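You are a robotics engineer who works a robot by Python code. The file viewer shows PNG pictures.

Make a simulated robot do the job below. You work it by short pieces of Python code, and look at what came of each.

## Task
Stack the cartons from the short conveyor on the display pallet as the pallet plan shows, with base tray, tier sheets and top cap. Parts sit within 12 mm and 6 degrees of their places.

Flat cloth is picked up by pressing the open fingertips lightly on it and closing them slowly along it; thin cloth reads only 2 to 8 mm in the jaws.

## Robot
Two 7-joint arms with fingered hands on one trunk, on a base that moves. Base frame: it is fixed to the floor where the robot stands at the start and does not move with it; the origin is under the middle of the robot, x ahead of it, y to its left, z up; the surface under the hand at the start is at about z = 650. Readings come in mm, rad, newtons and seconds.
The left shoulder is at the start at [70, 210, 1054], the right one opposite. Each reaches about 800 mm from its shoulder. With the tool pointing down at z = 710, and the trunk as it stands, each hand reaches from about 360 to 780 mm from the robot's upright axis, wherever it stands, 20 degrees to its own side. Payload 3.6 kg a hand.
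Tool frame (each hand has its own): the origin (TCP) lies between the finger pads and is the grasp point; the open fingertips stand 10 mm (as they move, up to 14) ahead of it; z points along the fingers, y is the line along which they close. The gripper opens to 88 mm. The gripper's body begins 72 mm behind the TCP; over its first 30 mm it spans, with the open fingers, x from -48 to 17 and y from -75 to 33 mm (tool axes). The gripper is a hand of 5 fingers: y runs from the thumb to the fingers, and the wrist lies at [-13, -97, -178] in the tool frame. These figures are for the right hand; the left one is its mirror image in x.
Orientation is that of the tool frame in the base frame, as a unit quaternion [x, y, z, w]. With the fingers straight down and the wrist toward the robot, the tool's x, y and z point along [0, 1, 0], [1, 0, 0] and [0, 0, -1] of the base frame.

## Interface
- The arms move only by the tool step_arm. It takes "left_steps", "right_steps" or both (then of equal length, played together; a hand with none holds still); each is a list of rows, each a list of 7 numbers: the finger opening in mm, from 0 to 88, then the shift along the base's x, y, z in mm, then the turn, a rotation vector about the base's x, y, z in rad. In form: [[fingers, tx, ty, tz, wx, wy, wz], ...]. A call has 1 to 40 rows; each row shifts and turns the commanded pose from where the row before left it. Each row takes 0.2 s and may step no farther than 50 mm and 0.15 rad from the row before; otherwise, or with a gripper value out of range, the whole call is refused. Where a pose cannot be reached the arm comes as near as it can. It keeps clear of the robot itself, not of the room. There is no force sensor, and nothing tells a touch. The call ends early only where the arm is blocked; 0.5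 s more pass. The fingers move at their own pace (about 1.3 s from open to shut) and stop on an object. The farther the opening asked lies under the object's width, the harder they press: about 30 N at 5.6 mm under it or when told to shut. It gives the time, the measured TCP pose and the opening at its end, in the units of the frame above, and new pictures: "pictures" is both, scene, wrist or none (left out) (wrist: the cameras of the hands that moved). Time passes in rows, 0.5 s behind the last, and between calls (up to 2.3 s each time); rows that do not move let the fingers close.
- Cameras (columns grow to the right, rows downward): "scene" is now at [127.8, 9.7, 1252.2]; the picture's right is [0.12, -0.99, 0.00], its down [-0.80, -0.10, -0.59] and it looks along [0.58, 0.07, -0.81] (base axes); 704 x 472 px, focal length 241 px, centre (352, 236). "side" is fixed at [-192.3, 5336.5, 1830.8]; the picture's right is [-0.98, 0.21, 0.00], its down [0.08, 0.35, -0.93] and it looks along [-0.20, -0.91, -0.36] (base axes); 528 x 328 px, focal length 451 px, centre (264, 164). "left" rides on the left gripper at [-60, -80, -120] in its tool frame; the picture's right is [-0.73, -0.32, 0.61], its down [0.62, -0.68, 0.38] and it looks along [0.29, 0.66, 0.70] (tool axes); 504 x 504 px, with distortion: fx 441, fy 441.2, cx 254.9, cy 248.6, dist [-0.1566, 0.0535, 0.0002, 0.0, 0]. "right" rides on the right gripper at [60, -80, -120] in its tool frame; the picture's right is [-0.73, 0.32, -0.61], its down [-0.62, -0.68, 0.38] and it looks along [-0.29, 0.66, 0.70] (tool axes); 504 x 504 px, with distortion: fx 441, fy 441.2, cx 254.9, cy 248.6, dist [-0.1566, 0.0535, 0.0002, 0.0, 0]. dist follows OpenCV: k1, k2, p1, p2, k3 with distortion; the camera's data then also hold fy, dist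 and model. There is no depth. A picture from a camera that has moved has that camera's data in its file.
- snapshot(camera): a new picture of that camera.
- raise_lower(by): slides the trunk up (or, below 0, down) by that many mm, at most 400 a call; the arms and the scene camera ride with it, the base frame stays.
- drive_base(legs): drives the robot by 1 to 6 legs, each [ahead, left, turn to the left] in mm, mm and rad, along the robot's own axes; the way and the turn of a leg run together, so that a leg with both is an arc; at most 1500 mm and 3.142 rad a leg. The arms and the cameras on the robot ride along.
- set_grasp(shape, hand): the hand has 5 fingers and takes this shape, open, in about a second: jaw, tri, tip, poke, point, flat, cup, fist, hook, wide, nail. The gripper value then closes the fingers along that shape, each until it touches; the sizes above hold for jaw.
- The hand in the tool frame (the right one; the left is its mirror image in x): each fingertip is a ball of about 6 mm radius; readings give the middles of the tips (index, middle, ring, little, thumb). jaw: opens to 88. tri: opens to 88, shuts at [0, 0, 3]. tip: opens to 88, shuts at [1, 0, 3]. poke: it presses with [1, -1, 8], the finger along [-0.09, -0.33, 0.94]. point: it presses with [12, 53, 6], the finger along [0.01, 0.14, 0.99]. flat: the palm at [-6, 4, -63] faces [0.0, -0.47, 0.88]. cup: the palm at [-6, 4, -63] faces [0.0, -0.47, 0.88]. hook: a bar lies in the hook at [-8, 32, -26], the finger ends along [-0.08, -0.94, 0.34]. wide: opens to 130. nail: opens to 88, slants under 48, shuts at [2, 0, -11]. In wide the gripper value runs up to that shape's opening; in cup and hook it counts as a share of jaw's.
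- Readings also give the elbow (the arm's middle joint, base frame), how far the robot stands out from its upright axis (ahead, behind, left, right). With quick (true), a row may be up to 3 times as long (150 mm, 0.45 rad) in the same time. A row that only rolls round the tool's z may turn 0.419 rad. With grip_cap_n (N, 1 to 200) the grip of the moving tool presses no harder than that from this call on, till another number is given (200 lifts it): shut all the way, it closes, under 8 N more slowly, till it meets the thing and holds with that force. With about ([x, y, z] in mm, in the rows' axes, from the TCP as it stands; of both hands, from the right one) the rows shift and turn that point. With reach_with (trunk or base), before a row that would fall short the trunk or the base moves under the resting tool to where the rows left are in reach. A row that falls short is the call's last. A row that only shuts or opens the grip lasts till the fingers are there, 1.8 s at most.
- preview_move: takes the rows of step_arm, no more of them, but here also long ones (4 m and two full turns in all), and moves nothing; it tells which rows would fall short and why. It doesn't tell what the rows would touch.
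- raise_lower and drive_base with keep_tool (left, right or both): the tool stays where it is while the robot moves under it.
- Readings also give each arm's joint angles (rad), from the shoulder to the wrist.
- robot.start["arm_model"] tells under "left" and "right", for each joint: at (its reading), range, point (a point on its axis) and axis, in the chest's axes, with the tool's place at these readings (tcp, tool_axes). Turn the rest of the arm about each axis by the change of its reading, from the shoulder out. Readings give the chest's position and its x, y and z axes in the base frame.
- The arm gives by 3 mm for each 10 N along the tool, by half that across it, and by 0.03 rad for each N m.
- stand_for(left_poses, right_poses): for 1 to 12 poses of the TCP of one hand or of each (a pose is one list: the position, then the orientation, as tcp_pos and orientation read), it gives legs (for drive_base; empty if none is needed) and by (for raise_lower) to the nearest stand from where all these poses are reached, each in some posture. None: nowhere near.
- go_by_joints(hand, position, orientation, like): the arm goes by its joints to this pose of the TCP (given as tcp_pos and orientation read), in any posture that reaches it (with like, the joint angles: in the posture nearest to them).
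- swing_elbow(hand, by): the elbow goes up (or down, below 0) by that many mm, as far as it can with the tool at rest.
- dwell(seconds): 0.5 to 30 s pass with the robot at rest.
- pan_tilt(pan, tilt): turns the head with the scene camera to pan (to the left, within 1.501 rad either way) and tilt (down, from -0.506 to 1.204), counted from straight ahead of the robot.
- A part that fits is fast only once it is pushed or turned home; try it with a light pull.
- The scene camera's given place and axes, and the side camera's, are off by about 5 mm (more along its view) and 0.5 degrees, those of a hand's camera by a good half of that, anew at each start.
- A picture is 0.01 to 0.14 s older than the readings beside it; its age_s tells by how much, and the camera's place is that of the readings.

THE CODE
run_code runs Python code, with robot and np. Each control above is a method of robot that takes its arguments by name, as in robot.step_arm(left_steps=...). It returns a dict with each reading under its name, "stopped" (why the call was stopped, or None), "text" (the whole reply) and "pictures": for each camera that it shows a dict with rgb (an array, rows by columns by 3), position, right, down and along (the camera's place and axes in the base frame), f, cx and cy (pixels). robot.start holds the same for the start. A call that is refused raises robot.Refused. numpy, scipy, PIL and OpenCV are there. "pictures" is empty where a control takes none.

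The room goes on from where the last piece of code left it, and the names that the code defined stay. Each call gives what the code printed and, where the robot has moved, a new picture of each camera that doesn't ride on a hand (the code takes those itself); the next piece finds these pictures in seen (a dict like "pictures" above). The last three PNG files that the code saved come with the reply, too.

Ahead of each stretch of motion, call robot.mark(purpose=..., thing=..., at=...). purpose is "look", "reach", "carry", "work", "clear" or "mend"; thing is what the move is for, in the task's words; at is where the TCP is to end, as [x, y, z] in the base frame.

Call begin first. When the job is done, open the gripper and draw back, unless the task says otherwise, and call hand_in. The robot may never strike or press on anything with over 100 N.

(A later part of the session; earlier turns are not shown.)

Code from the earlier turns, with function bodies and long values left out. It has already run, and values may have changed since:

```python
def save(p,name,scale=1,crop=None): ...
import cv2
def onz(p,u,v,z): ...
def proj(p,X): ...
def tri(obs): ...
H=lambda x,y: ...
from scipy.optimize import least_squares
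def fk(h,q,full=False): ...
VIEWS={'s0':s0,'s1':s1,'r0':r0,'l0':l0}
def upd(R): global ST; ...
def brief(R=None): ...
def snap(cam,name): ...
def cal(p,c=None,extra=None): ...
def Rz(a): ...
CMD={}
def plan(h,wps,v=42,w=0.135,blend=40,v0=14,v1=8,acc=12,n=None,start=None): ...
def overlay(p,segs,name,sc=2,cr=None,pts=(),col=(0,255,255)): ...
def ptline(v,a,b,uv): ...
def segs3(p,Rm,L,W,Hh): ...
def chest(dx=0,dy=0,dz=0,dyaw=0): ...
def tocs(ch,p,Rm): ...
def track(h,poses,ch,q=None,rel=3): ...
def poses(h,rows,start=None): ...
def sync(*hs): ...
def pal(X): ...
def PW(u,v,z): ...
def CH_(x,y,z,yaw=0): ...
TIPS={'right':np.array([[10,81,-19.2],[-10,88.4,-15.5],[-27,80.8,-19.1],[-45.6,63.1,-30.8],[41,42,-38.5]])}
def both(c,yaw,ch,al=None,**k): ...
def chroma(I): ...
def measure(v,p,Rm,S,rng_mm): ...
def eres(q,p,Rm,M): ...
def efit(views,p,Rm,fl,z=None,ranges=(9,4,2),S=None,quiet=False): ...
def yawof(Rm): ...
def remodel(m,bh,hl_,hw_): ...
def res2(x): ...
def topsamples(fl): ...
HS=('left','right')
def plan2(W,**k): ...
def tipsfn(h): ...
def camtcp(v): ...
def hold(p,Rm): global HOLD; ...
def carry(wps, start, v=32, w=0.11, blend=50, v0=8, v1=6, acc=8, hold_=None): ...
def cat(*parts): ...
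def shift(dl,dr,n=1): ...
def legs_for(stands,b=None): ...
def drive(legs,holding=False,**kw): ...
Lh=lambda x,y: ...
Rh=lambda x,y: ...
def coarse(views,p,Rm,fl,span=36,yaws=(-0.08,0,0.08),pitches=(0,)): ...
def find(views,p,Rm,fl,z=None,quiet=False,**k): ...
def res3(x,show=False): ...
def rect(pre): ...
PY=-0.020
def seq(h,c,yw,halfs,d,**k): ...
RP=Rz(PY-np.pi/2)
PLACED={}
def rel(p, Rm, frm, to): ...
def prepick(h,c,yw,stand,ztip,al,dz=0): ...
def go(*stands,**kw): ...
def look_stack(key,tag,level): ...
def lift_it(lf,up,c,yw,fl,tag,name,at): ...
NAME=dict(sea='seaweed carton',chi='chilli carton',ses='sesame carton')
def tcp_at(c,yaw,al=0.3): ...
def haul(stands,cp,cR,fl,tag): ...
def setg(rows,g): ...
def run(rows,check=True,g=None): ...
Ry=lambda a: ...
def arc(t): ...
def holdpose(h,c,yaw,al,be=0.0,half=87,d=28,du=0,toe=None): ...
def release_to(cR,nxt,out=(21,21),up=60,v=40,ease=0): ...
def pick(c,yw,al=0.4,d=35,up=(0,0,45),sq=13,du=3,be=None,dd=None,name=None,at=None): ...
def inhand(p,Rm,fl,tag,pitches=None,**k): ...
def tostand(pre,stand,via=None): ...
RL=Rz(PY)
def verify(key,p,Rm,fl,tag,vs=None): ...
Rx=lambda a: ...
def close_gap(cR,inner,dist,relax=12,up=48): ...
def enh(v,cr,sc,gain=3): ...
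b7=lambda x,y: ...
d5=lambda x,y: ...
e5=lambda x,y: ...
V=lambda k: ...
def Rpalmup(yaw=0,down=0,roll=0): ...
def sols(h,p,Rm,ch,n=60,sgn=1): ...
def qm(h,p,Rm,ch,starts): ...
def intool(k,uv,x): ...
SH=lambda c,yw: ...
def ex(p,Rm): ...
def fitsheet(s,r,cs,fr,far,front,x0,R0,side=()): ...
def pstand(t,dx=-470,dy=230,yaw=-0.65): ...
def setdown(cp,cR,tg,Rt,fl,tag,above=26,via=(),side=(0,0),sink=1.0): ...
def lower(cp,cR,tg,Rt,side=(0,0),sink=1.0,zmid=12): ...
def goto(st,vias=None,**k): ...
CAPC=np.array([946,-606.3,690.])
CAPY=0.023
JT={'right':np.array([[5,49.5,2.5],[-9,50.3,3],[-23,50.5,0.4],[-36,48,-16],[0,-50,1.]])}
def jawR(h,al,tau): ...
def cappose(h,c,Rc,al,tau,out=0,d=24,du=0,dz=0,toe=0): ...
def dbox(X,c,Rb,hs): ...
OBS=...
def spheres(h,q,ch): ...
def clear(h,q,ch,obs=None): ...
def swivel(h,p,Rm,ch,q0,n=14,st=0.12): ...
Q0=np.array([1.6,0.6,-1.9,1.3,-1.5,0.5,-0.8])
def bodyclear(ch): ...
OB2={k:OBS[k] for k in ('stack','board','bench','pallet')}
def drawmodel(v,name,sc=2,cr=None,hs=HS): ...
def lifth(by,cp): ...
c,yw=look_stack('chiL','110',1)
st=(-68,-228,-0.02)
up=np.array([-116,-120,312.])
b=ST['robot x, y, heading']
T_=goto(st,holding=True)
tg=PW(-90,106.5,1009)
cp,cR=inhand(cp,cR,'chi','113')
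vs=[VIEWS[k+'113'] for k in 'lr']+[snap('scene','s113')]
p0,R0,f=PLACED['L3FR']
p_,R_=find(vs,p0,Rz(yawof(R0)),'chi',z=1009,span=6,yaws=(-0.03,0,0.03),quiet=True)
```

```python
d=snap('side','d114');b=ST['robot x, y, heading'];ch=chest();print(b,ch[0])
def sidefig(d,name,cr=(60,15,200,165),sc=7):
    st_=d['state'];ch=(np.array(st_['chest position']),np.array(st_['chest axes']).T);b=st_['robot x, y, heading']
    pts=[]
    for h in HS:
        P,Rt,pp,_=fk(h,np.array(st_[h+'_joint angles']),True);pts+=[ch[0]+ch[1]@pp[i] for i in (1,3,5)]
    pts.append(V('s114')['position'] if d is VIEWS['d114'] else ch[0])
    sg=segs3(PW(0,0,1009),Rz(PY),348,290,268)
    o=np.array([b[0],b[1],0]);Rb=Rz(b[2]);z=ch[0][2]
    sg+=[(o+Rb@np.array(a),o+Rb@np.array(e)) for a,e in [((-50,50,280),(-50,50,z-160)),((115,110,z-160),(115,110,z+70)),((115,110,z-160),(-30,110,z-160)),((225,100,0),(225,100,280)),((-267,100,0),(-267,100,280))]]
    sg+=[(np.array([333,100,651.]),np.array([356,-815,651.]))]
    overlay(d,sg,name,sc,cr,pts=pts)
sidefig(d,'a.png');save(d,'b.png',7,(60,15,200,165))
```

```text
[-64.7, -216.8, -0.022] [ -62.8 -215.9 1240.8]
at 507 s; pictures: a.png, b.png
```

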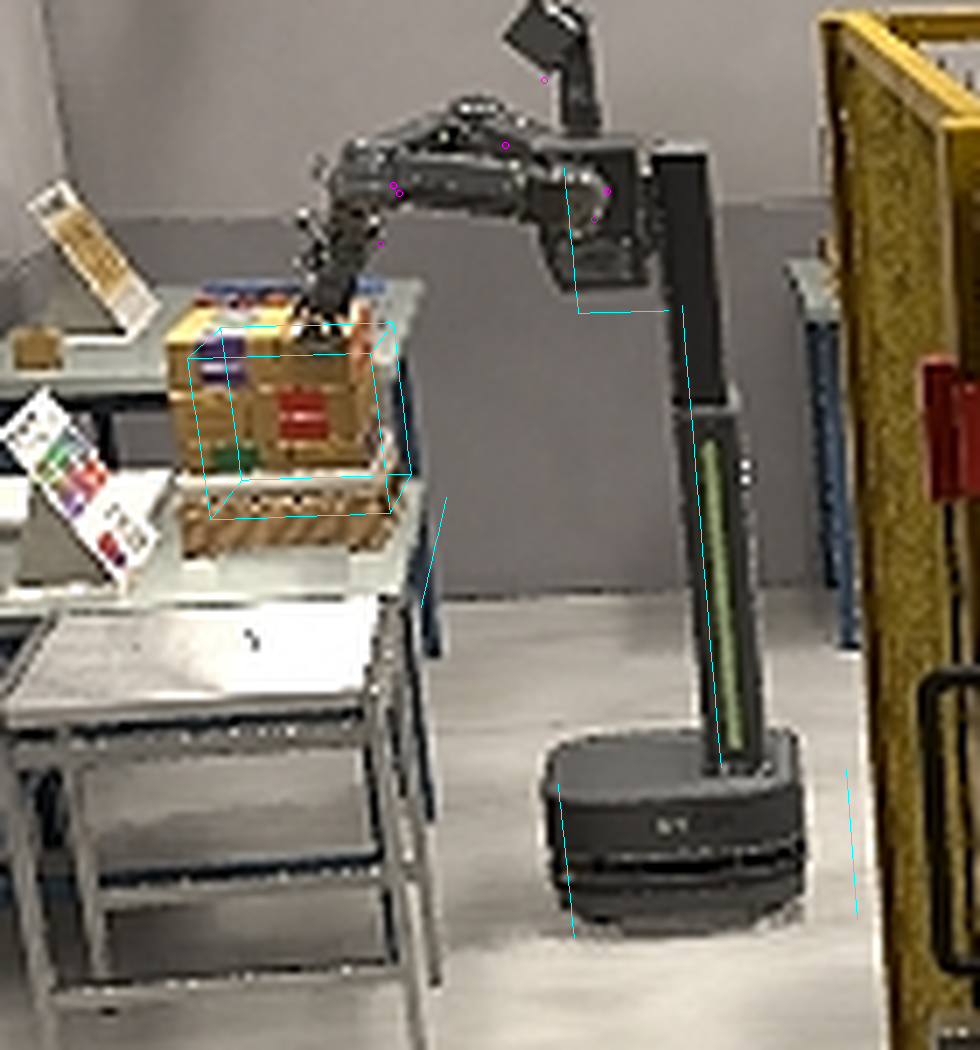

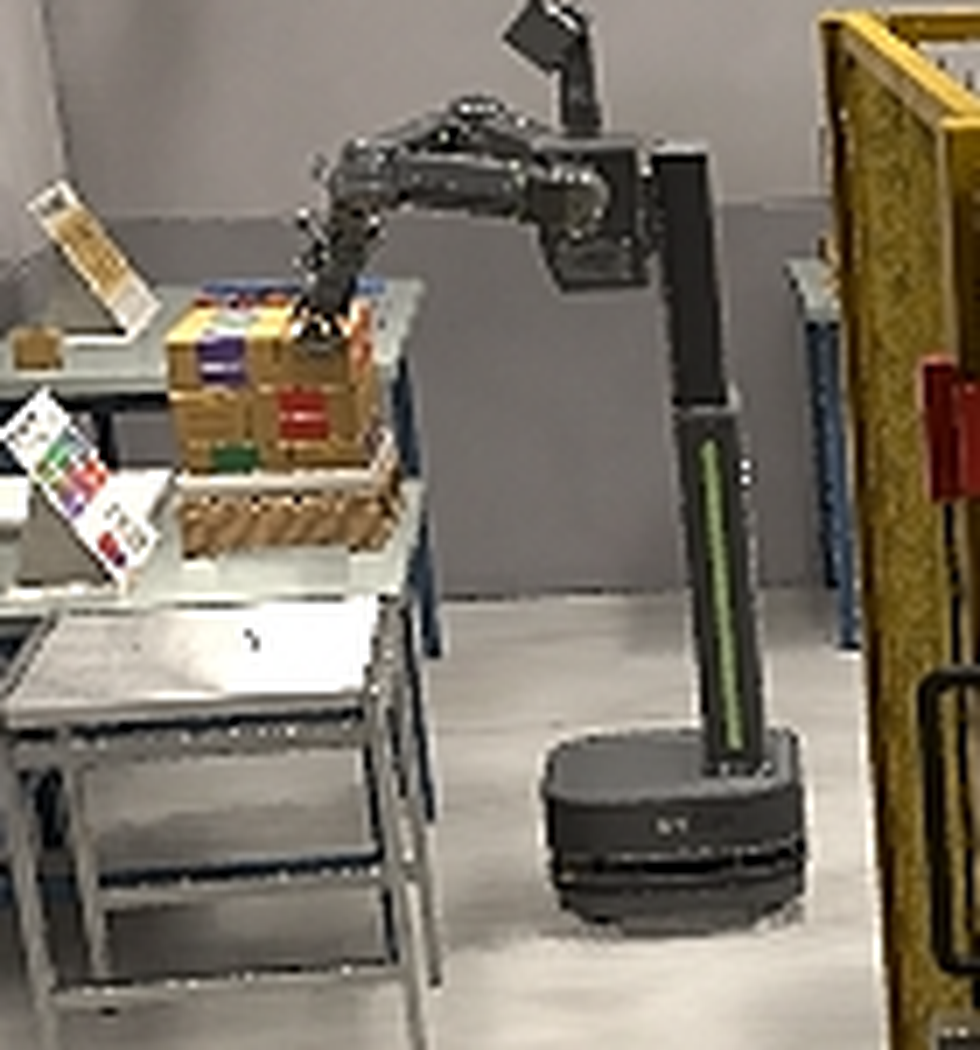

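```python
last=None
for k,v in list(VIEWS.items())[:90]:
    st_=v.get('state')
    if st_ and st_['time']!=last and 30<st_['time']<135: last=st_['time'];print(k,last,st_['robot x, y, heading'],st_['left_opening'],st_['right_opening'],end=' | ')
print()
def bodyclear(ch):
    g=lambda xs,ys,zs:np.array([[x,y,z] for x in xs for y in ys for z in zs],float)@ch[1].T+ch[0]
    X=np.vstack([g(np.linspace(-30,112,5),np.linspace(-140,140,9),(-152,-100)),g((-55,),(-60,0,60),np.linspace(-700,0,71))])
    return min(float(dbox(X,*OBS[k]).min().round(1)) for k in ('stack','table','pallet'))
def clearf(h,q,ch,obs=None): return min((float(dbox(X,*o).min()-r),n,k) for X,r,n in spheres(h,q,ch) for k,o in (obs or OB2).items())
def evalst(x,verbose=False):
    bx,by,ya,z,al,tau,alr,q3=x;ch=CH_(bx,by,z,ya);o=[]
    p,Rm=cappose('left',CAPC,Rz(CAPY),al,tau,out=8,d=20);pc,Rc=tocs(ch,p,Rm)
    qs=swivel('left',p,Rm,ch,np.array([1.3,0.1,-2.3,1.1,-2.0,0.8,0.2]),n=4,st=0.15)
    if not qs: return -200
    qs=[q for q in qs if q[2]>-2.45] or qs[:1]
    ql=max(qs,key=lambda q:clearf('left',q,ch)[0]);cl=clearf('left',ql,ch)
    p,Rm=cappose('right',CAPC,Rz(CAPY),alr,0.45,out=8,d=20);qs=swivel('right',p,Rm,ch,Q0,n=0)
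    if not qs: return -200
    qr=qs[0];bc=bodyclear(ch);lc=legs_for([(bx,by,ya)],(bx-1,by,ya))[1]
    if verbose: print(np.round(x,2),'left',cl,ql.round(2),'right',qr.round(2),'body',bc,'legs',round(lc))
    return min(cl[0],bc-3,lc-30,(qr[3]-0.55)*200+25,(ql[3]-0.55)*200+25)
best=np.array([340,-420,-0.3,1192,0.5,0.45,0.65,0]);bv=evalst(best,True);sc=np.array([12,20,0.05,8,0.05,0.03,0.05,0]);rg_=np.random.default_rng(1)
lo=np.array([250,-480,-0.5,1150,0.2,0.40,0.3,0]);hi=np.array([385,-300,0.1,1260,0.65,0.6,0.7,0])
for it in range(1500):
    x=np.clip(best+sc*rg_.normal(size=8)*(1 if it%2 else 0.3),lo,hi);v=evalst(x)
    if v>bv: best,bv=x,v
print(bv);evalst(best,True)
```

```text
s9 40.2 [52.4, 399.1, 0.014] 129.8 129.9 | s10 42.0 [52.4, 399.1, 0.014] 0.1 80.5 | s11 52.7 [52.4, 399.1, 0.014] 0.1 80.5 | r12 55.0 [52.4, 399.1, 0.014] 0.1 80.5 | r13 56.7 [52.4, 399.1, 0.014] 0.1 80.5 | r14 58.2 [52.4, 399.1, 0.014] 0.1 0.2 | r15 77.3 [106.4, -287.8, -0.658] 0.1 80.7 | r16 79.8 [106.4, -287.8, -0.658] 0.1 80.7 | r17 82.3 [106.4, -287.8, -0.658] 0.1 80.7 | l18 84.8 [106.4, -287.9, -0.658] 80.6 0.0 | l19 87.5 [106.4, -287.8, -0.658] 0.0 0.0 | l20 90.2 [106.4, -287.9, -0.658] 0.0 0.0 | s21 93.4 [106.4, -287.8, -0.658] 0.0 0.0 | s22 103.6 [36.5, 386.8, 0.008] 0.0 0.0 | l23 107.6 [36.5, 386.7, 0.008] 0.1 0.0 | l24a 121.5 [38.6, 34.6, -0.006] 0.1 0.0 | l25 127.3 [38.6, 34.6, -0.006] 0.1 80.7 | l26 131.2 [109.9, -219.2, -0.584] 0.1 0.2 | l27 134.5 [109.9, -219.2, -0.584] 0.1 80.7 | 
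[ 340.   -420.     -0.3  1192.      0.5     0.45    0.65    0.  ] left (24.328178612131595, 'j7', 'board') [ 1.31  0.17 -2.42  1.12 -2.12  0.88  0.32] right [ 1.11  0.16 -2.23  0.54 -2.08  0.28 -0.62] body 30.0 legs 91
33.150526176317555
[ 343.39 -448.02   -0.27 1198.7     0.44    0.4     0.62    0.  ] left (33.150526176317555, 'j7', 'board') [ 1.29  0.17 -2.4   1.07 -2.04  0.89  0.19] right [ 1.12  0.18 -2.23  0.65 -2.22  0.36 -0.46] body 36.7 legs 67
at 507 s; pictures: none, as the robot has not moved
```

```python
stC=(343,-446,-0.27);GA={'left':(0.44,0.41),'right':(0.62,0.45)}
cpz=lambda h,c,Rc=None,**k:cappose(h,c,Rz(CAPY) if Rc is None else Rc,*GA[h],d=20,**k)
b=ST['robot x, y, heading']
hi_={h:cpz(h,CAPC+[-70,0,388],out=-22) for h in HS}
pre={h:rel(*hi_[h],stC,b) for h in HS}
ey=Rz(PY)@[0,1,0]
W={'left':[(CMD['left']['p']+30*ey+[0,0,8],),(CMD['left']['p']+45*ey+[0,0,70],),pre['left']],'right':[pre['right']]}
rows=setg(plan2(W,v=40,blend=25),0);QE={}
for h in HS:
    t=track(h,poses(h,rows[h]),chest());QE[h]=t[2][-1];print(h,pre[h][0].round(),len(rows[h]),t[:2],QE[h].round(2))
    print('  tips clear',[int((dbox(p+TIPS[h]@Rm.T,*OBS['stack']).min()-6)) for p,Rm in poses(h,rows[h])])
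print(robot.preview_move(left_steps=rows['left'],right_steps=rows['right'])['text'][:60])
print(legs_for([stC]))
for t in np.linspace(0,1,7):
    s_=np.array(b)+t*(np.array(stC)-b);ch=CH_(s_[0],s_[1],1240,s_[2]);print(round(t,2),[clear(h,QE[h],ch,OB2) for h in HS],bodyclear(ch))
ch=CH_(stC[0],stC[1],1240,stC[2])
for h in HS:
    st0=dict(p=hi_[h][0],R=hi_[h][1],g=88)
    rr=plan(h,[cpz(h,CAPC+[0,0,290],out=-22),cpz(h,CAPC+[0,0,90],out=-22)],start=st0,blend=60)
    t=track(h,poses(h,rr,st0),ch,QE[h]);print(h,t[:2],t[2][-1].round(2),[clear(h,q,ch,OB2)[0] for q in t[2]],clear(h,t[2][-1],ch,OB2))
ch=CH_(stC[0],stC[1],1199,stC[2])
for q in sorted(swivel('left',*cpz('left',CAPC,out=8),ch,np.array([1.3,0.1,-2.3,1.1,-2.0,0.8,0.2]),n=8,st=0.15),key=lambda q:q[2]):
    print(q.round(2),(ch[0]+ch[1]@fk('left',q,True)[2][3]).round(),clear('left',q,ch,{'stack':OBS['stack']}),clear('left',q,ch,{'board':OBS['board']}))
```

```text
left [ 457. -121. 1082.] 11 (np.float64(0.0), np.float64(0.22)) [ 2.27  0.29 -2.34  1.92 -1.49  1.19  0.19]
  tips clear [6, 25, 39, 69, 91, 109, 126, 143, 155, 163, 166]
right [ 519. -365. 1082.] 11 (np.float64(0.0), np.float64(0.36)) [ 1.95  0.73 -2.06  1.9  -2.03  1.06 -0.45]
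  tips clear [23, 24, 24, 26, 27, 29, 30, 32, 34, 35, 36]
every row is in reach
left fingertips at the last pose, as n
([[437.82803463287877, -167.87845282613856, -0.24800000000000003]], np.float64(68.59061094606139))
0.0 [(134.0, 'palm', 'stack'), (31.0, 'fing', 'stack')] 357.7
0.17 [(96.0, 'fing', 'stack'), (31.0, 'fing', 'stack')] 289.7
0.33 [(50.0, 'fing', 'stack'), (31.0, 'fing', 'stack')] 219.0
0.5 [(36.0, 'fing', 'stack'), (35.0, 'fing', 'stack')] 149.4
0.67 [(38.0, 'fing', 'stack'), (96.0, 'fing', 'stack')] 94.1
0.83 [(85.0, 'fing', 'stack'), (138.0, 'palm', 'stack')] 78.0
1.0 [(148.0, 'fing', 'stack'), (201.0, 'palm', 'stack')] 37.3
left (np.float64(0.0), np.float64(0.22)) [ 1.31  0.23 -2.16  1.18 -2.13  1.09  0.11] [137.0, 115.0, 86.0, 57.0, 39.0, 32.0, 35.0, 43.0, 43.0, 45.0, 46.0] (46.0, 'palm', 'board')
right (np.float64(0.0), np.float64(0.38)) [ 1.17  0.33 -1.96  0.99 -2.46  0.63 -0.43] [200.0, 194.0, 171.0, 145.0, 121.0, 104.0, 93.0, 92.0, 92.0, 93.0, 93.0] (93.0, 'fing', 'bench')
[ 1.34  0.11 -2.55  1.07 -1.93  0.8   0.23] [ 751. -324. 1106.] (44.0, 'elbow', 'stack') (31.0, 'j7', 'board')
[ 1.32  0.13 -2.5   1.07 -1.96  0.83  0.21] [ 751. -319. 1103.] (42.0, 'elbow', 'stack') (31.0, 'j7', 'board')
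[ 1.29  0.17 -2.4   1.07 -2.03  0.88  0.18] [ 750. -308. 1094.] (34.0, 'elbow', 'stack') (31.0, 'j7', 'board')
[ 1.25  0.21 -2.3   1.07 -2.1   0.93  0.15] [ 748. -298. 1086.] (26.0, 'elbow', 'stack') (31.0, 'j7', 'board')
[ 1.21  0.24 -2.19  1.07 -2.18  0.98  0.11] [ 745. -288. 1076.] (17.0, 'elbow', 'stack') (31.0, 'fore', 'board')
[ 1.16  0.27 -2.09  1.07 -2.25  1.02  0.07] [ 741. -280. 1066.] (7.0, 'elbow', 'stack') (29.0, 'fore', 'board')
[ 1.11  0.29 -1.98  1.07 -2.32  1.06  0.03] [ 736. -272. 1056.] (-4.0, 'elbow', 'stack') (28.0, 'fore', 'board')
[ 1.06  0.31 -1.88  1.07 -2.38  1.1  -0.02] [ 731. -266. 1046.] (-15.0, 'elbow', 'stack') (27.0, 'fore', 'board')
[ 1.01  0.32 -1.77  1.07 -2.45  1.14 -0.06] [ 725. -261. 1035.] (-27.0, 'elbow', 'stack') (27.0, 'fore', 'board')
[ 0.95  0.33 -1.66  1.07 -2.52  1.17 -0.11] [ 718. -257. 1025.] (-38.0, 'elbow', 'stack') (26.0, 'fore', 'board')
[ 0.9   0.33 -1.56  1.07 -2.59  1.2  -0.16] [ 710. -254. 1014.] (-49.0, 'elbow', 'stack') (27.0, 'fore', 'board')
at 507 s; pictures: scene, side
```

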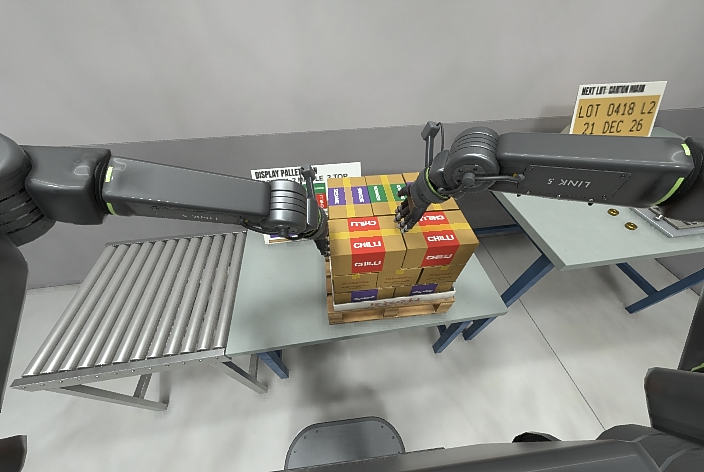

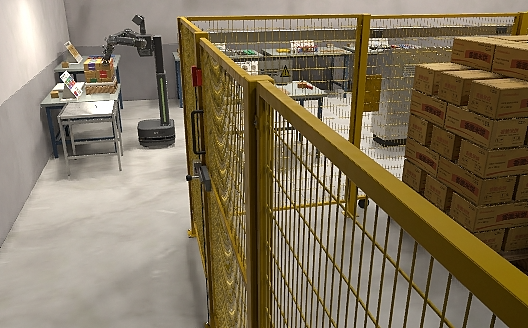

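```python
robot.mark(purpose="clear",thing="chilli carton",at=[float(x) for x in pre['right'][0]])
run(rows)
robot.mark(purpose="reach",thing="top cap",at=[float(x) for x in cpz('right',CAPC)[0]])
try: upd(robot.set_grasp(shape='jaw',hand='both'))
except robot.Refused as e:
    print('refused',e)
    for h in HS: upd(robot.set_grasp(shape='jaw',hand=h))
for h in HS: CMD[h]['g']=88
verify('L3FL',PLACED['L3FL'][0],RL,'chi','115')
print(ST['left_shape'],ST['right_shape'],ST['left_fingertips'],ST['right_fingertips'])
b=ST['robot x, y, heading']
for t in np.linspace(0,1,7):
    s_=np.array(b)+t*(np.array(stC)-b);ch=CH_(s_[0],s_[1],1240,s_[2]);print(round(t,2),[clear(h,np.array(ST[h+'_joint angles']),ch,OB2) for h in HS])
```

```text
left at [ 454.3 -118.9 1083. ] err [-2.4  2.   1.5] [-0.    -0.    -0.007] open 80.9 q [ 2.23  0.34 -2.29  1.94 -1.53  1.25  0.2 ] rows 11
right at [ 517.2 -364.6 1082.4] err [-1.8  0.1 -0. ] [ 0.001 -0.005 -0.005] open 0.0 q [ 1.96  0.74 -2.06  1.93 -2.06  1.06 -0.43] rows 11
refused no such shape or hand
L3R ses [  60.1 -117.2] yaw -0.009
L3M sea [56.4  0. ] yaw -0.003
L3L ses [ 54.5 114.1] yaw -0.007
L3FR chi [-87.  -85.5] yaw -0.029
L3FL chi [-91.   89.6] yaw -0.007
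jaw jaw [[-4.7, 49.7, 1.1], [9.2, 49.8, 3.4], [23.5, 50.1, -0.7], [36.3, 48.2, -15.9], [-0.1, -49.8, 1.7]] [[4.8, 49.8, 1.5], [-9.1, 50.6, 3.0], [-23.4, 58.0, -2.1], [-38.6, 51.8, -19.6], [9.6, -43.1, 4.0]]
0.0 [(135.0, 'palm', 'stack'), (30.0, 'fing', 'stack')]
0.17 [(98.0, 'fing', 'stack'), (30.0, 'fing', 'stack')]
0.33 [(52.0, 'fing', 'stack'), (30.0, 'fing', 'stack')]
0.5 [(37.0, 'fing', 'stack'), (34.0, 'fing', 'stack')]
0.67 [(38.0, 'fing', 'stack'), (92.0, 'fing', 'stack')]
0.83 [(82.0, 'fing', 'stack'), (134.0, 'palm', 'stack')]
1.0 [(145.0, 'fing', 'stack'), (196.0, 'palm', 'stack')]
at 513 s; pictures: scene, side
```

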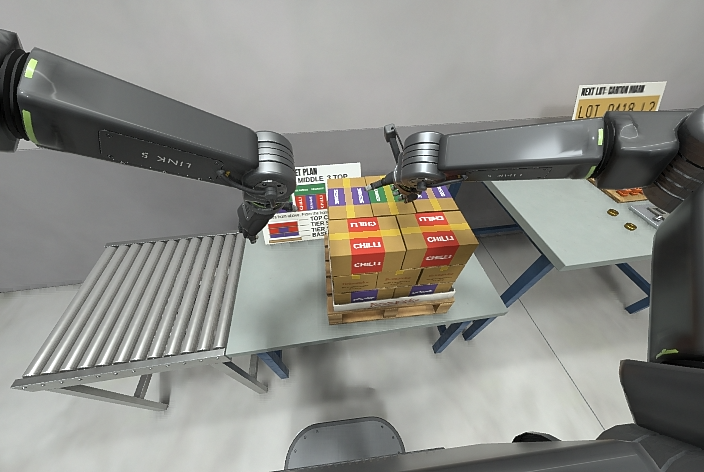

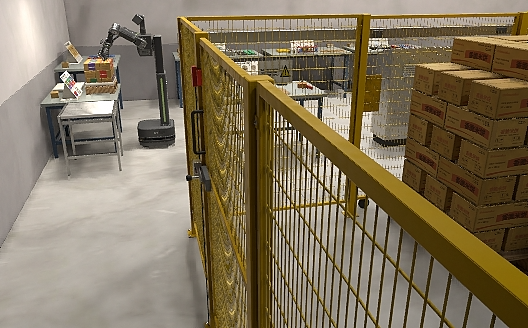

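```python
go(stC)
vs=[snap(k,k[0]+'116') for k in ('scene','left','right')];d=snap('side','d116')
sg=segs3(CAPC,Rz(CAPY),373,312,39)
for k in 'lr': overlay(VIEWS[k+'116'],sg,k+'.png',2)
overlay(VIEWS['s116'],sg,'s.png',2)
brief();print(bodyclear(chest()))
```

```text
clearance 69
base [338.4, -449.2, -0.274] t 516.3
left [ 867.5 -480.  1082.9] [ 0.035  0.956 -0.196  0.214] open 82.6 q [ 2.23  0.34 -2.29  1.94 -1.53  1.25  0.2 ] elb [ 720. -249. 1409.]
right [ 867.6 -733.  1082.2] [ 0.927  0.078  0.296 -0.216] open 85.8 q [ 1.96  0.73 -2.06  1.92 -2.05  1.06 -0.43] elb [ 525. -908. 1323.]
base [338.4, -449.2, -0.274] chest [343.9, -448.5, 1242.9] t 516.3 stopped None
38.5
at 516 s; pictures: scene, side, l.png, r.png, s.png
```

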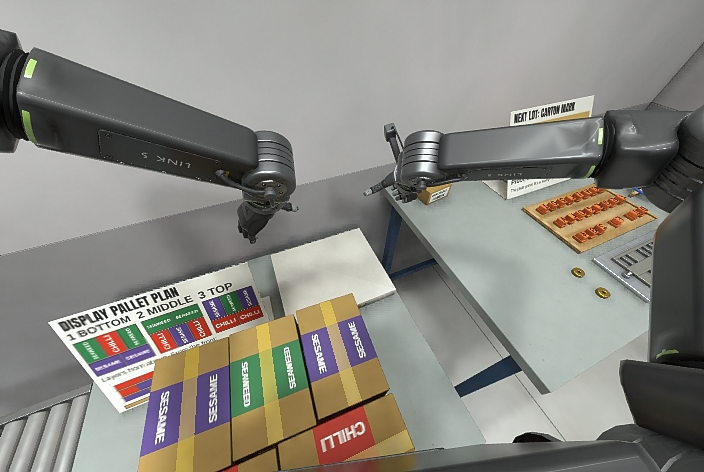

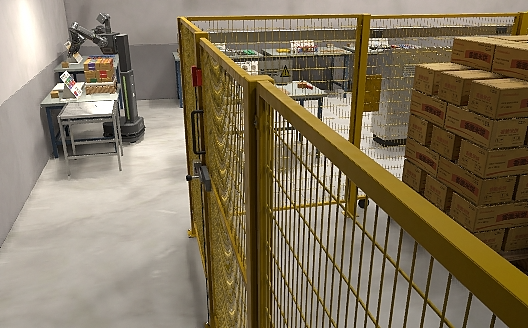

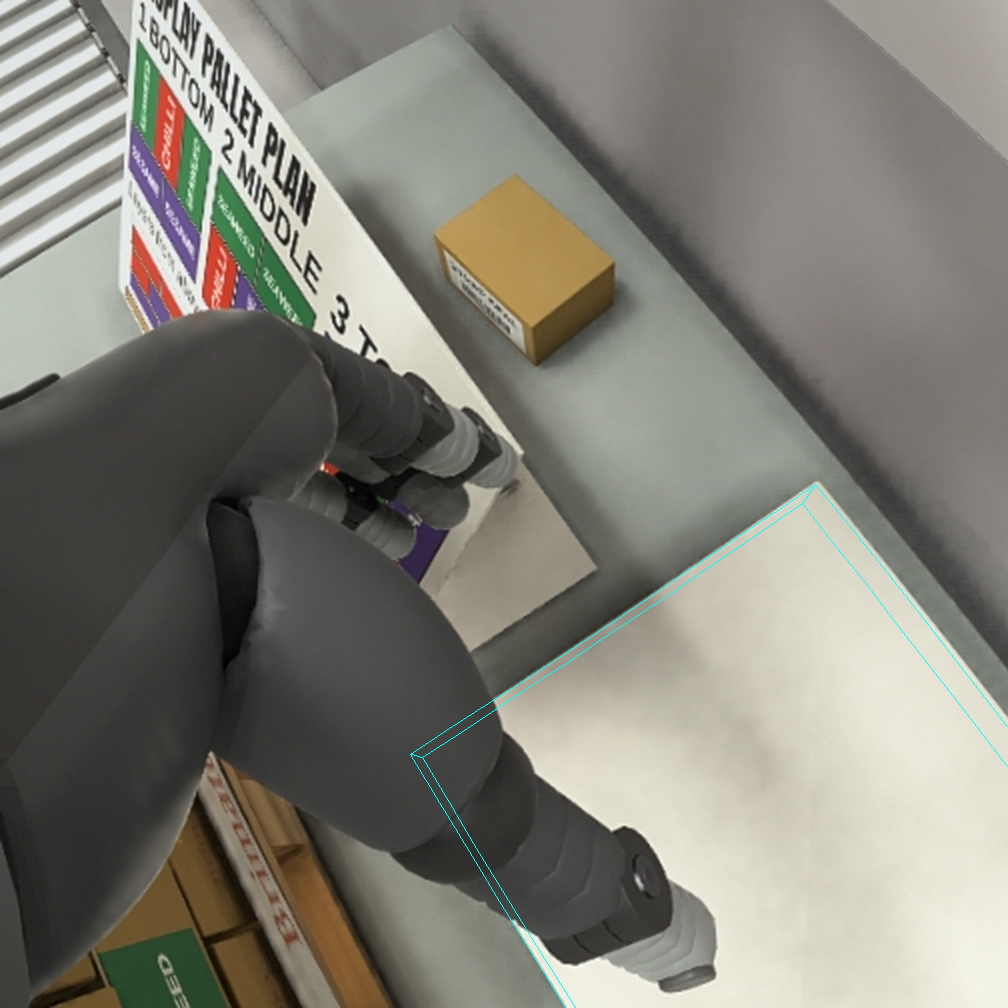

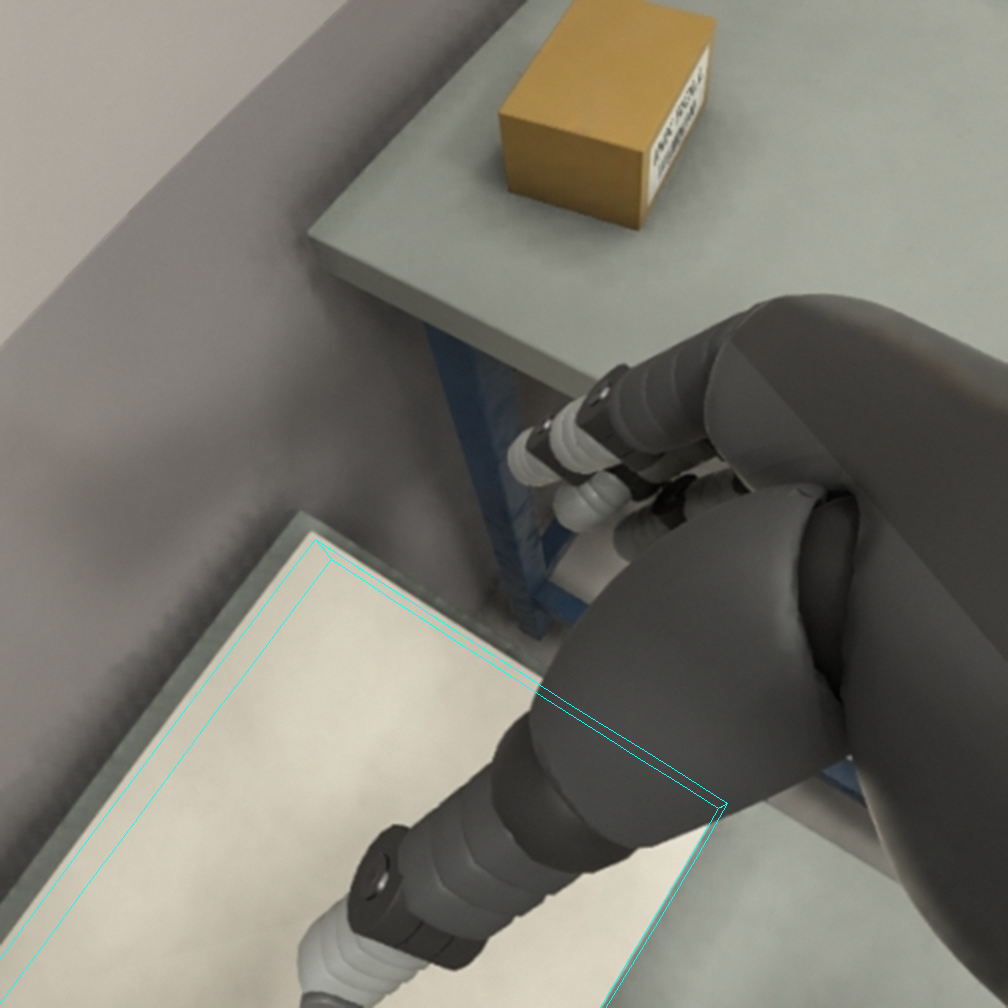

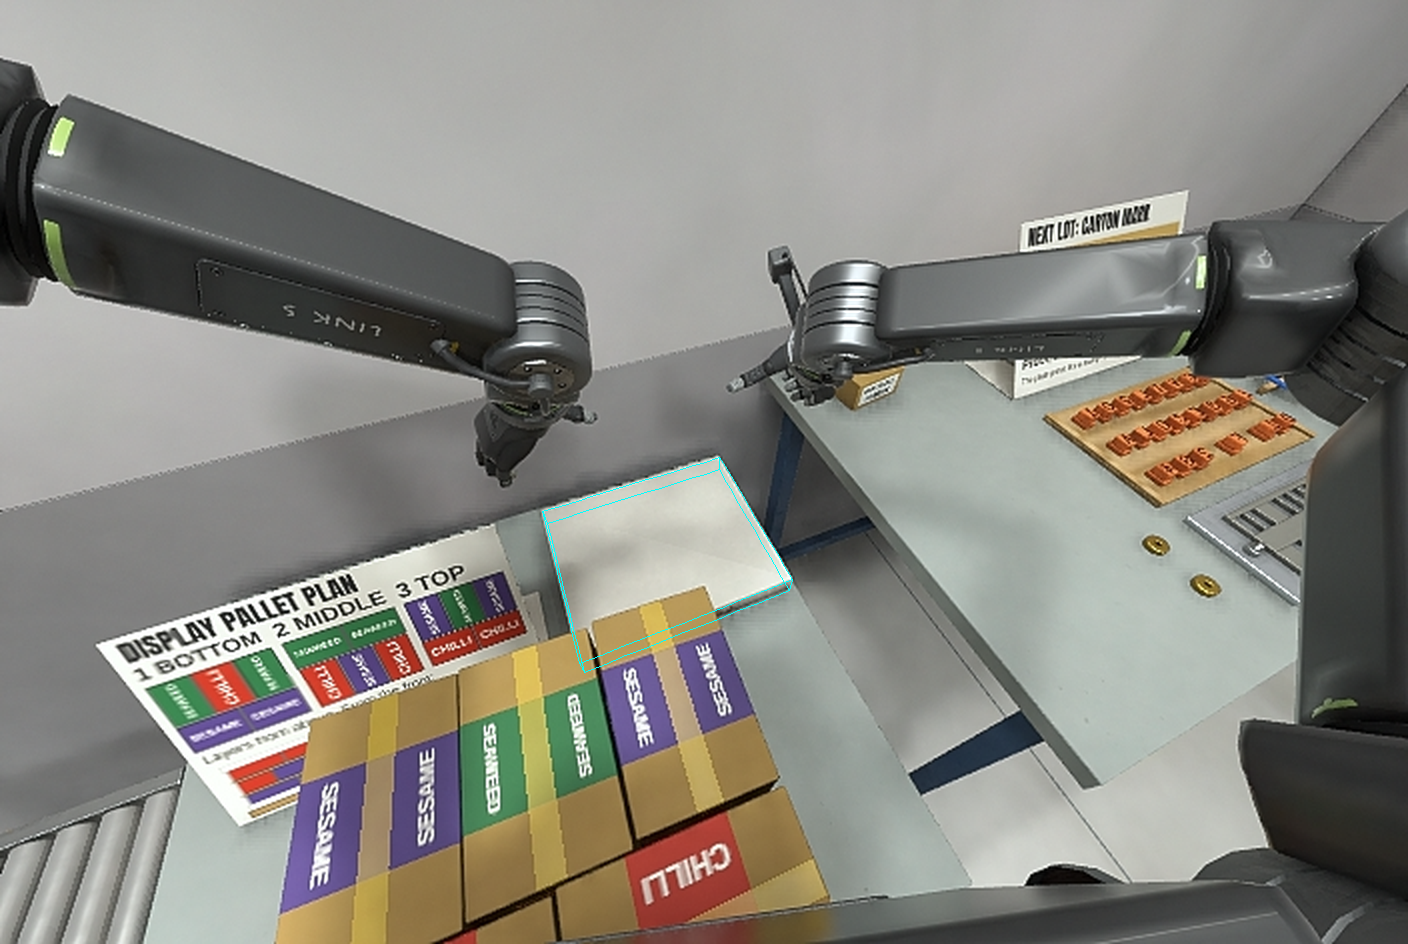

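```python
def edgefit(v,a,b,n=14,rng_=5,t0=0.05,t1=0.95,mask=None,thr=6):
    # subpixel edge points along the projected segment a-b
    q=cal(v);G_=cv2.GaussianBlur(v['rgb'].astype(np.float32),(0,0),0.7);out=[]
    from scipy.ndimage import map_coordinates
    for t in np.linspace(t0,t1,n):
        X=a+(b-a)*t;u=proj(q,X)[0];u2=proj(q,X+(b-a)*0.01)[0];tt=(u2-u)/np.linalg.norm(u2-u);nn=np.array([-tt[1],tt[0]])
        if not(rng_+2<u[0]<G_.shape[1]-rng_-2 and rng_+2<u[1]<G_.shape[0]-rng_-2): continue
        s_=np.arange(-rng_,rng_+.01,0.25);pr=0
        for o in (-1.5,0,1.5):
            U=u+o*tt+s_[:,None]*nn;pr=pr+np.array([map_coordinates(G_[...,k],[U[:,1],U[:,0]],order=1) for k in range(3)]).T/3
        g=np.linalg.norm(pr[4:]-pr[:-4],axis=1);i=np.argmax(g)
        if g[i]<thr or i in (0,len(g)-1) or pr.mean(1).max()<140: continue
        w=np.maximum(g-0.6*g[i],0);w[np.abs(np.arange(len(g))-i)>6]=0
        out.append(u+nn*(w@s_[2:-2])/w.sum())
    return out
cor=lambda p,Rm,L,W_,i,z=0:p+Rm@np.array([(-1,-1,1,1)[i]*W_/2,(1,-1,-1,1)[i]*L/2,z])   # FL,FR,BR,BL
E=[]
L0,W0=378,317
for key,segs in {'l116':[(3,0,0.03,0.72),(3,2,0.03,0.6),(0,1,0.36,0.55)],'r116':[(2,1,0.03,0.55),(2,3,0.03,0.8),(1,0,0.06,0.4)],'s116':[(3,2,0.05,0.95),(2,1,0.05,0.95),(3,0,0.05,0.7)]}.items():
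    for i,j,t0,t1 in segs:
        for uv in edgefit(VIEWS[key],cor(CAPC,Rz(CAPY),L0,W0,i),cor(CAPC,Rz(CAPY),L0,W0,j),t0=t0,t1=t1,rng_=4 if key[0]!='s' else 2.5): E.append((key,i,j,uv))
print(len(E))
def f(x,zfix=None):
    p=np.array([x[0],x[1],x[2] if zfix is None else zfix]);Rm=Rz(x[3]/100)
    return [ptline(VIEWS[k],cor(p,Rm,x[4],x[5],i),cor(p,Rm,x[4],x[5],j),uv) for k,i,j,uv in E]+[(x[2]-692)*0.01]
for zf in (None,689,692,695):
    so=least_squares(f,[946,-606,692,2.3,376,315],loss='soft_l1',f_scale=0.5,args=(zf,),diff_step=1e-4);print(zf,so.x.round(2),np.median(np.abs(so.fun)).round(2))
print('board TR',tri([(V('l116'),*H(522,455)),(V('s116'),*H(492,525))]))
print('foot',onz(V('l116'),*H(597,570),654))
print('stack back corners',[pal(onz(V('s116'),*H(*u),1009)).round(1) for u in [(311,714),(705,586)]])
```

```text
98
None [ 948.95 -607.85  690.74    3.05  377.88  315.93] 0.3
689 [ 949.29 -607.85  692.      3.06  378.41  317.05] 0.32
692 [ 948.7  -607.84  692.      3.04  377.49  315.11] 0.29
695 [ 948.11 -607.83  692.      3.    376.56  313.16] 0.3
board TR (array([ 911.292, -377.864,  915.185]), [array([-0.9, -2.5]), array([0.9, 0.1])])
foot [ 950.496 -378.766  654.   ]
stack back corners [array([149.1, 170. , 268. ]), array([ 147. , -175.4,  268. ])]
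at 516 s; pictures: none, as the robot has not moved
```

```python
CAPC=np.array([948.5,-607.8,691.]);CAPY=0.028;CL,CW=375,314
def cappose(h,c,Rc,al,tau,out=0,d=24,du=0,dz=0,toe=0):
    sgn=1 if h=='right' else -1;R0=Rz(-sgn*toe)@jawR(h,al,tau);T=JT[h]@R0.T
    ref=np.array([T[:3,0].mean(),T[:3,1].mean()+sgn*6,T[:3,2].mean()])
    return np.array(c,float)+Rc@(np.array([du,-sgn*(CL/2+out),-d+dz])-ref),Rc@R0
tb=np.arctan2(908-762,914-654);OBS['board']=OB2['board']=(np.array([835,-169,784.]),Ry(tb),np.array([4,211,150.]))
sync()
W={h:[cpz(h,CAPC+[0,0,300],out=-26 if h=='left' else -10),cpz(h,CAPC+[0,0,170],out=-24 if h=='left' else 0),cpz(h,CAPC+[0,0,90],out=-8 if h=='left' else 10)] for h in HS}
rows=plan2(W,v=34,blend=50,v0=12,v1=8)
ch=chest()
for h in HS:
    t=track(h,poses(h,rows[h]),ch);print(h,t[:2],t[2][-1].round(2),[clear(h,q,ch,OB2)[0] for q in t[2]],clear(h,t[2][-1],ch,OB2))
print(robot.preview_move(left_steps=rows['left'],right_steps=rows['right'])['text'][:400])
# final grip as seen from the lowered trunk
W2={h:W[h]+[cpz(h,CAPC+[0,0,43],out=8)] for h in HS};r2=plan2(W2,v=45,blend=10)
print(robot.preview_move(left_steps=r2['left'],right_steps=r2['right'])['text'][:400])
```

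```text
left (np.float64(0.0), np.float64(0.22)) [ 1.31  0.28 -2.16  1.21 -2.15  1.08  0.12] [142.0, 122.0, 95.0, 70.0, 50.0, 40.0, 36.0, 37.0, 41.0, 36.0, 34.0, 33.0] (33.0, 'palm', 'board')
right (np.float64(0.0), np.float64(0.37)) [ 1.16  0.36 -1.93  0.92 -2.4   0.56 -0.56] [200.0, 195.0, 172.0, 148.0, 122.0, 99.0, 81.0, 69.0, 65.0, 61.0, 59.0, 59.0] (59.0, 'fing', 'bench')
every row is in reach
left fingertips at the last pose, as now bent (base frame): [[956.0, -423.0, 767.0], [944.0, -423.0, 760.0], [930.0, -422.0, 756.0], [911.0, -418.0, 765.0], [937.0, -514.0, 802.0]]
right fingertips at the last pose, as now bent (base frame): [[965.0, -809.0, 769.0], [954.0, -809.0, 760.0], [941.0, -811.0, 754.0], [921.0, -818.0, 759.0], [932.0, -721.0, 802.0]]
every row is in reach
left fingertips at the last pose, as now bent (base frame): [[955.0, -407.0, 720.0], [943.0, -407.0, 713.0], [929.0, -406.0, 709.0], [911.0, -402.0, 718.0], [936.0, -498.0, 755.0]]
right fingertips at the last pose, as now bent (base frame): [[964.0, -807.0, 722.0], [954.0, -807.0, 713.0], [941.0, -809.0, 707.0], [921.0, -816.0, 712.0], [932.0, -718.0, 755.0]]
at 516 s; pictures: scene, side
```

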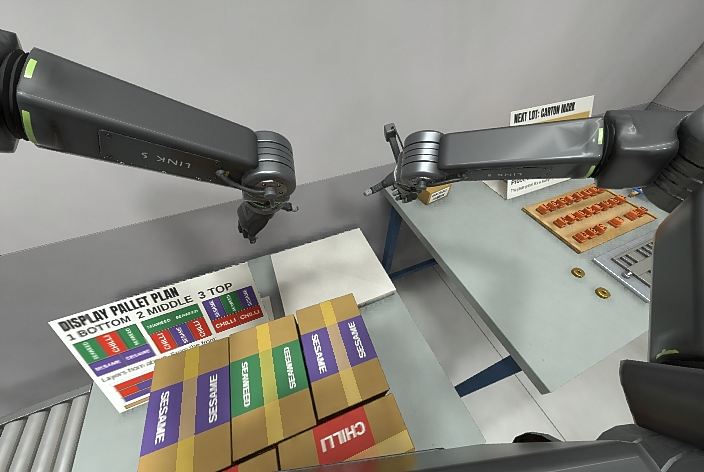

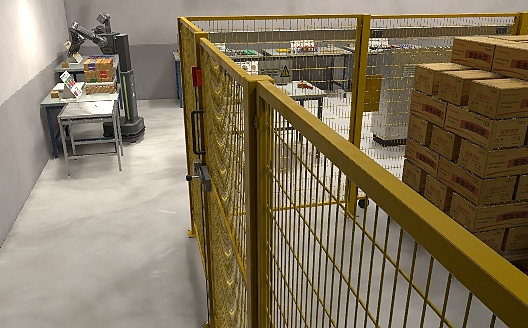

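```python
run(rows,check=False)
vs=[snap(k,k[0]+'117') for k in ('scene','left','right')]
sg=segs3(CAPC,Rz(CAPY),CL,CW,40)
for k in 'lr': overlay(VIEWS[k+'117'],sg,k+'.png',2)
drawmodel(VIEWS['s117'],'s.png',2)
brief();ch=chest()
for h in HS: print(h,[clear(h,np.array(ST[h+'_joint angles']),ch,{k:OB2[k]}) for k in OB2])
```

```text
left at [ 943.9 -466.1  784.8] err [0.5 1.5 0.3] [-0.001  0.003 -0.001] open 82.6 q [ 1.37  0.27 -2.22  1.25 -2.1   1.06  0.15] rows 12
right at [ 947.  -766.7  785.2] err [ 0.4  0.5 -0.2] [ 0.002 -0.002 -0.004] open 85.8 q [ 1.26  0.34 -2.13  0.96 -2.34  0.51 -0.41] rows 12
left [ 943.9 -466.1  784.8] [ 0.031  0.956 -0.196  0.215] open 82.6 q [ 1.37  0.27 -2.22  1.25 -2.1   1.06  0.15] elb [ 756. -283. 1159.]
right [ 947.  -766.7  785.2] [ 0.927  0.079  0.296 -0.217] open 85.8 q [ 1.26  0.34 -2.13  0.96 -2.34  0.51 -0.41] elb [ 597. -819. 1129.]
base [338.4, -449.2, -0.274] chest [342.8, -447.7, 1235.6] t 519.2 stopped None
left [(92.0, 'fore', 'stack'), (32.0, 'palm', 'board'), (370.0, 'wrist', 'bench'), (167.0, 'palm', 'pallet')]
right [(162.0, 'fore', 'stack'), (337.0, 'wrist', 'board'), (59.0, 'fing', 'bench'), (196.0, 'wrist', 'pallet')]
at 519 s; pictures: scene, side, l.png, r.png, s.png
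```

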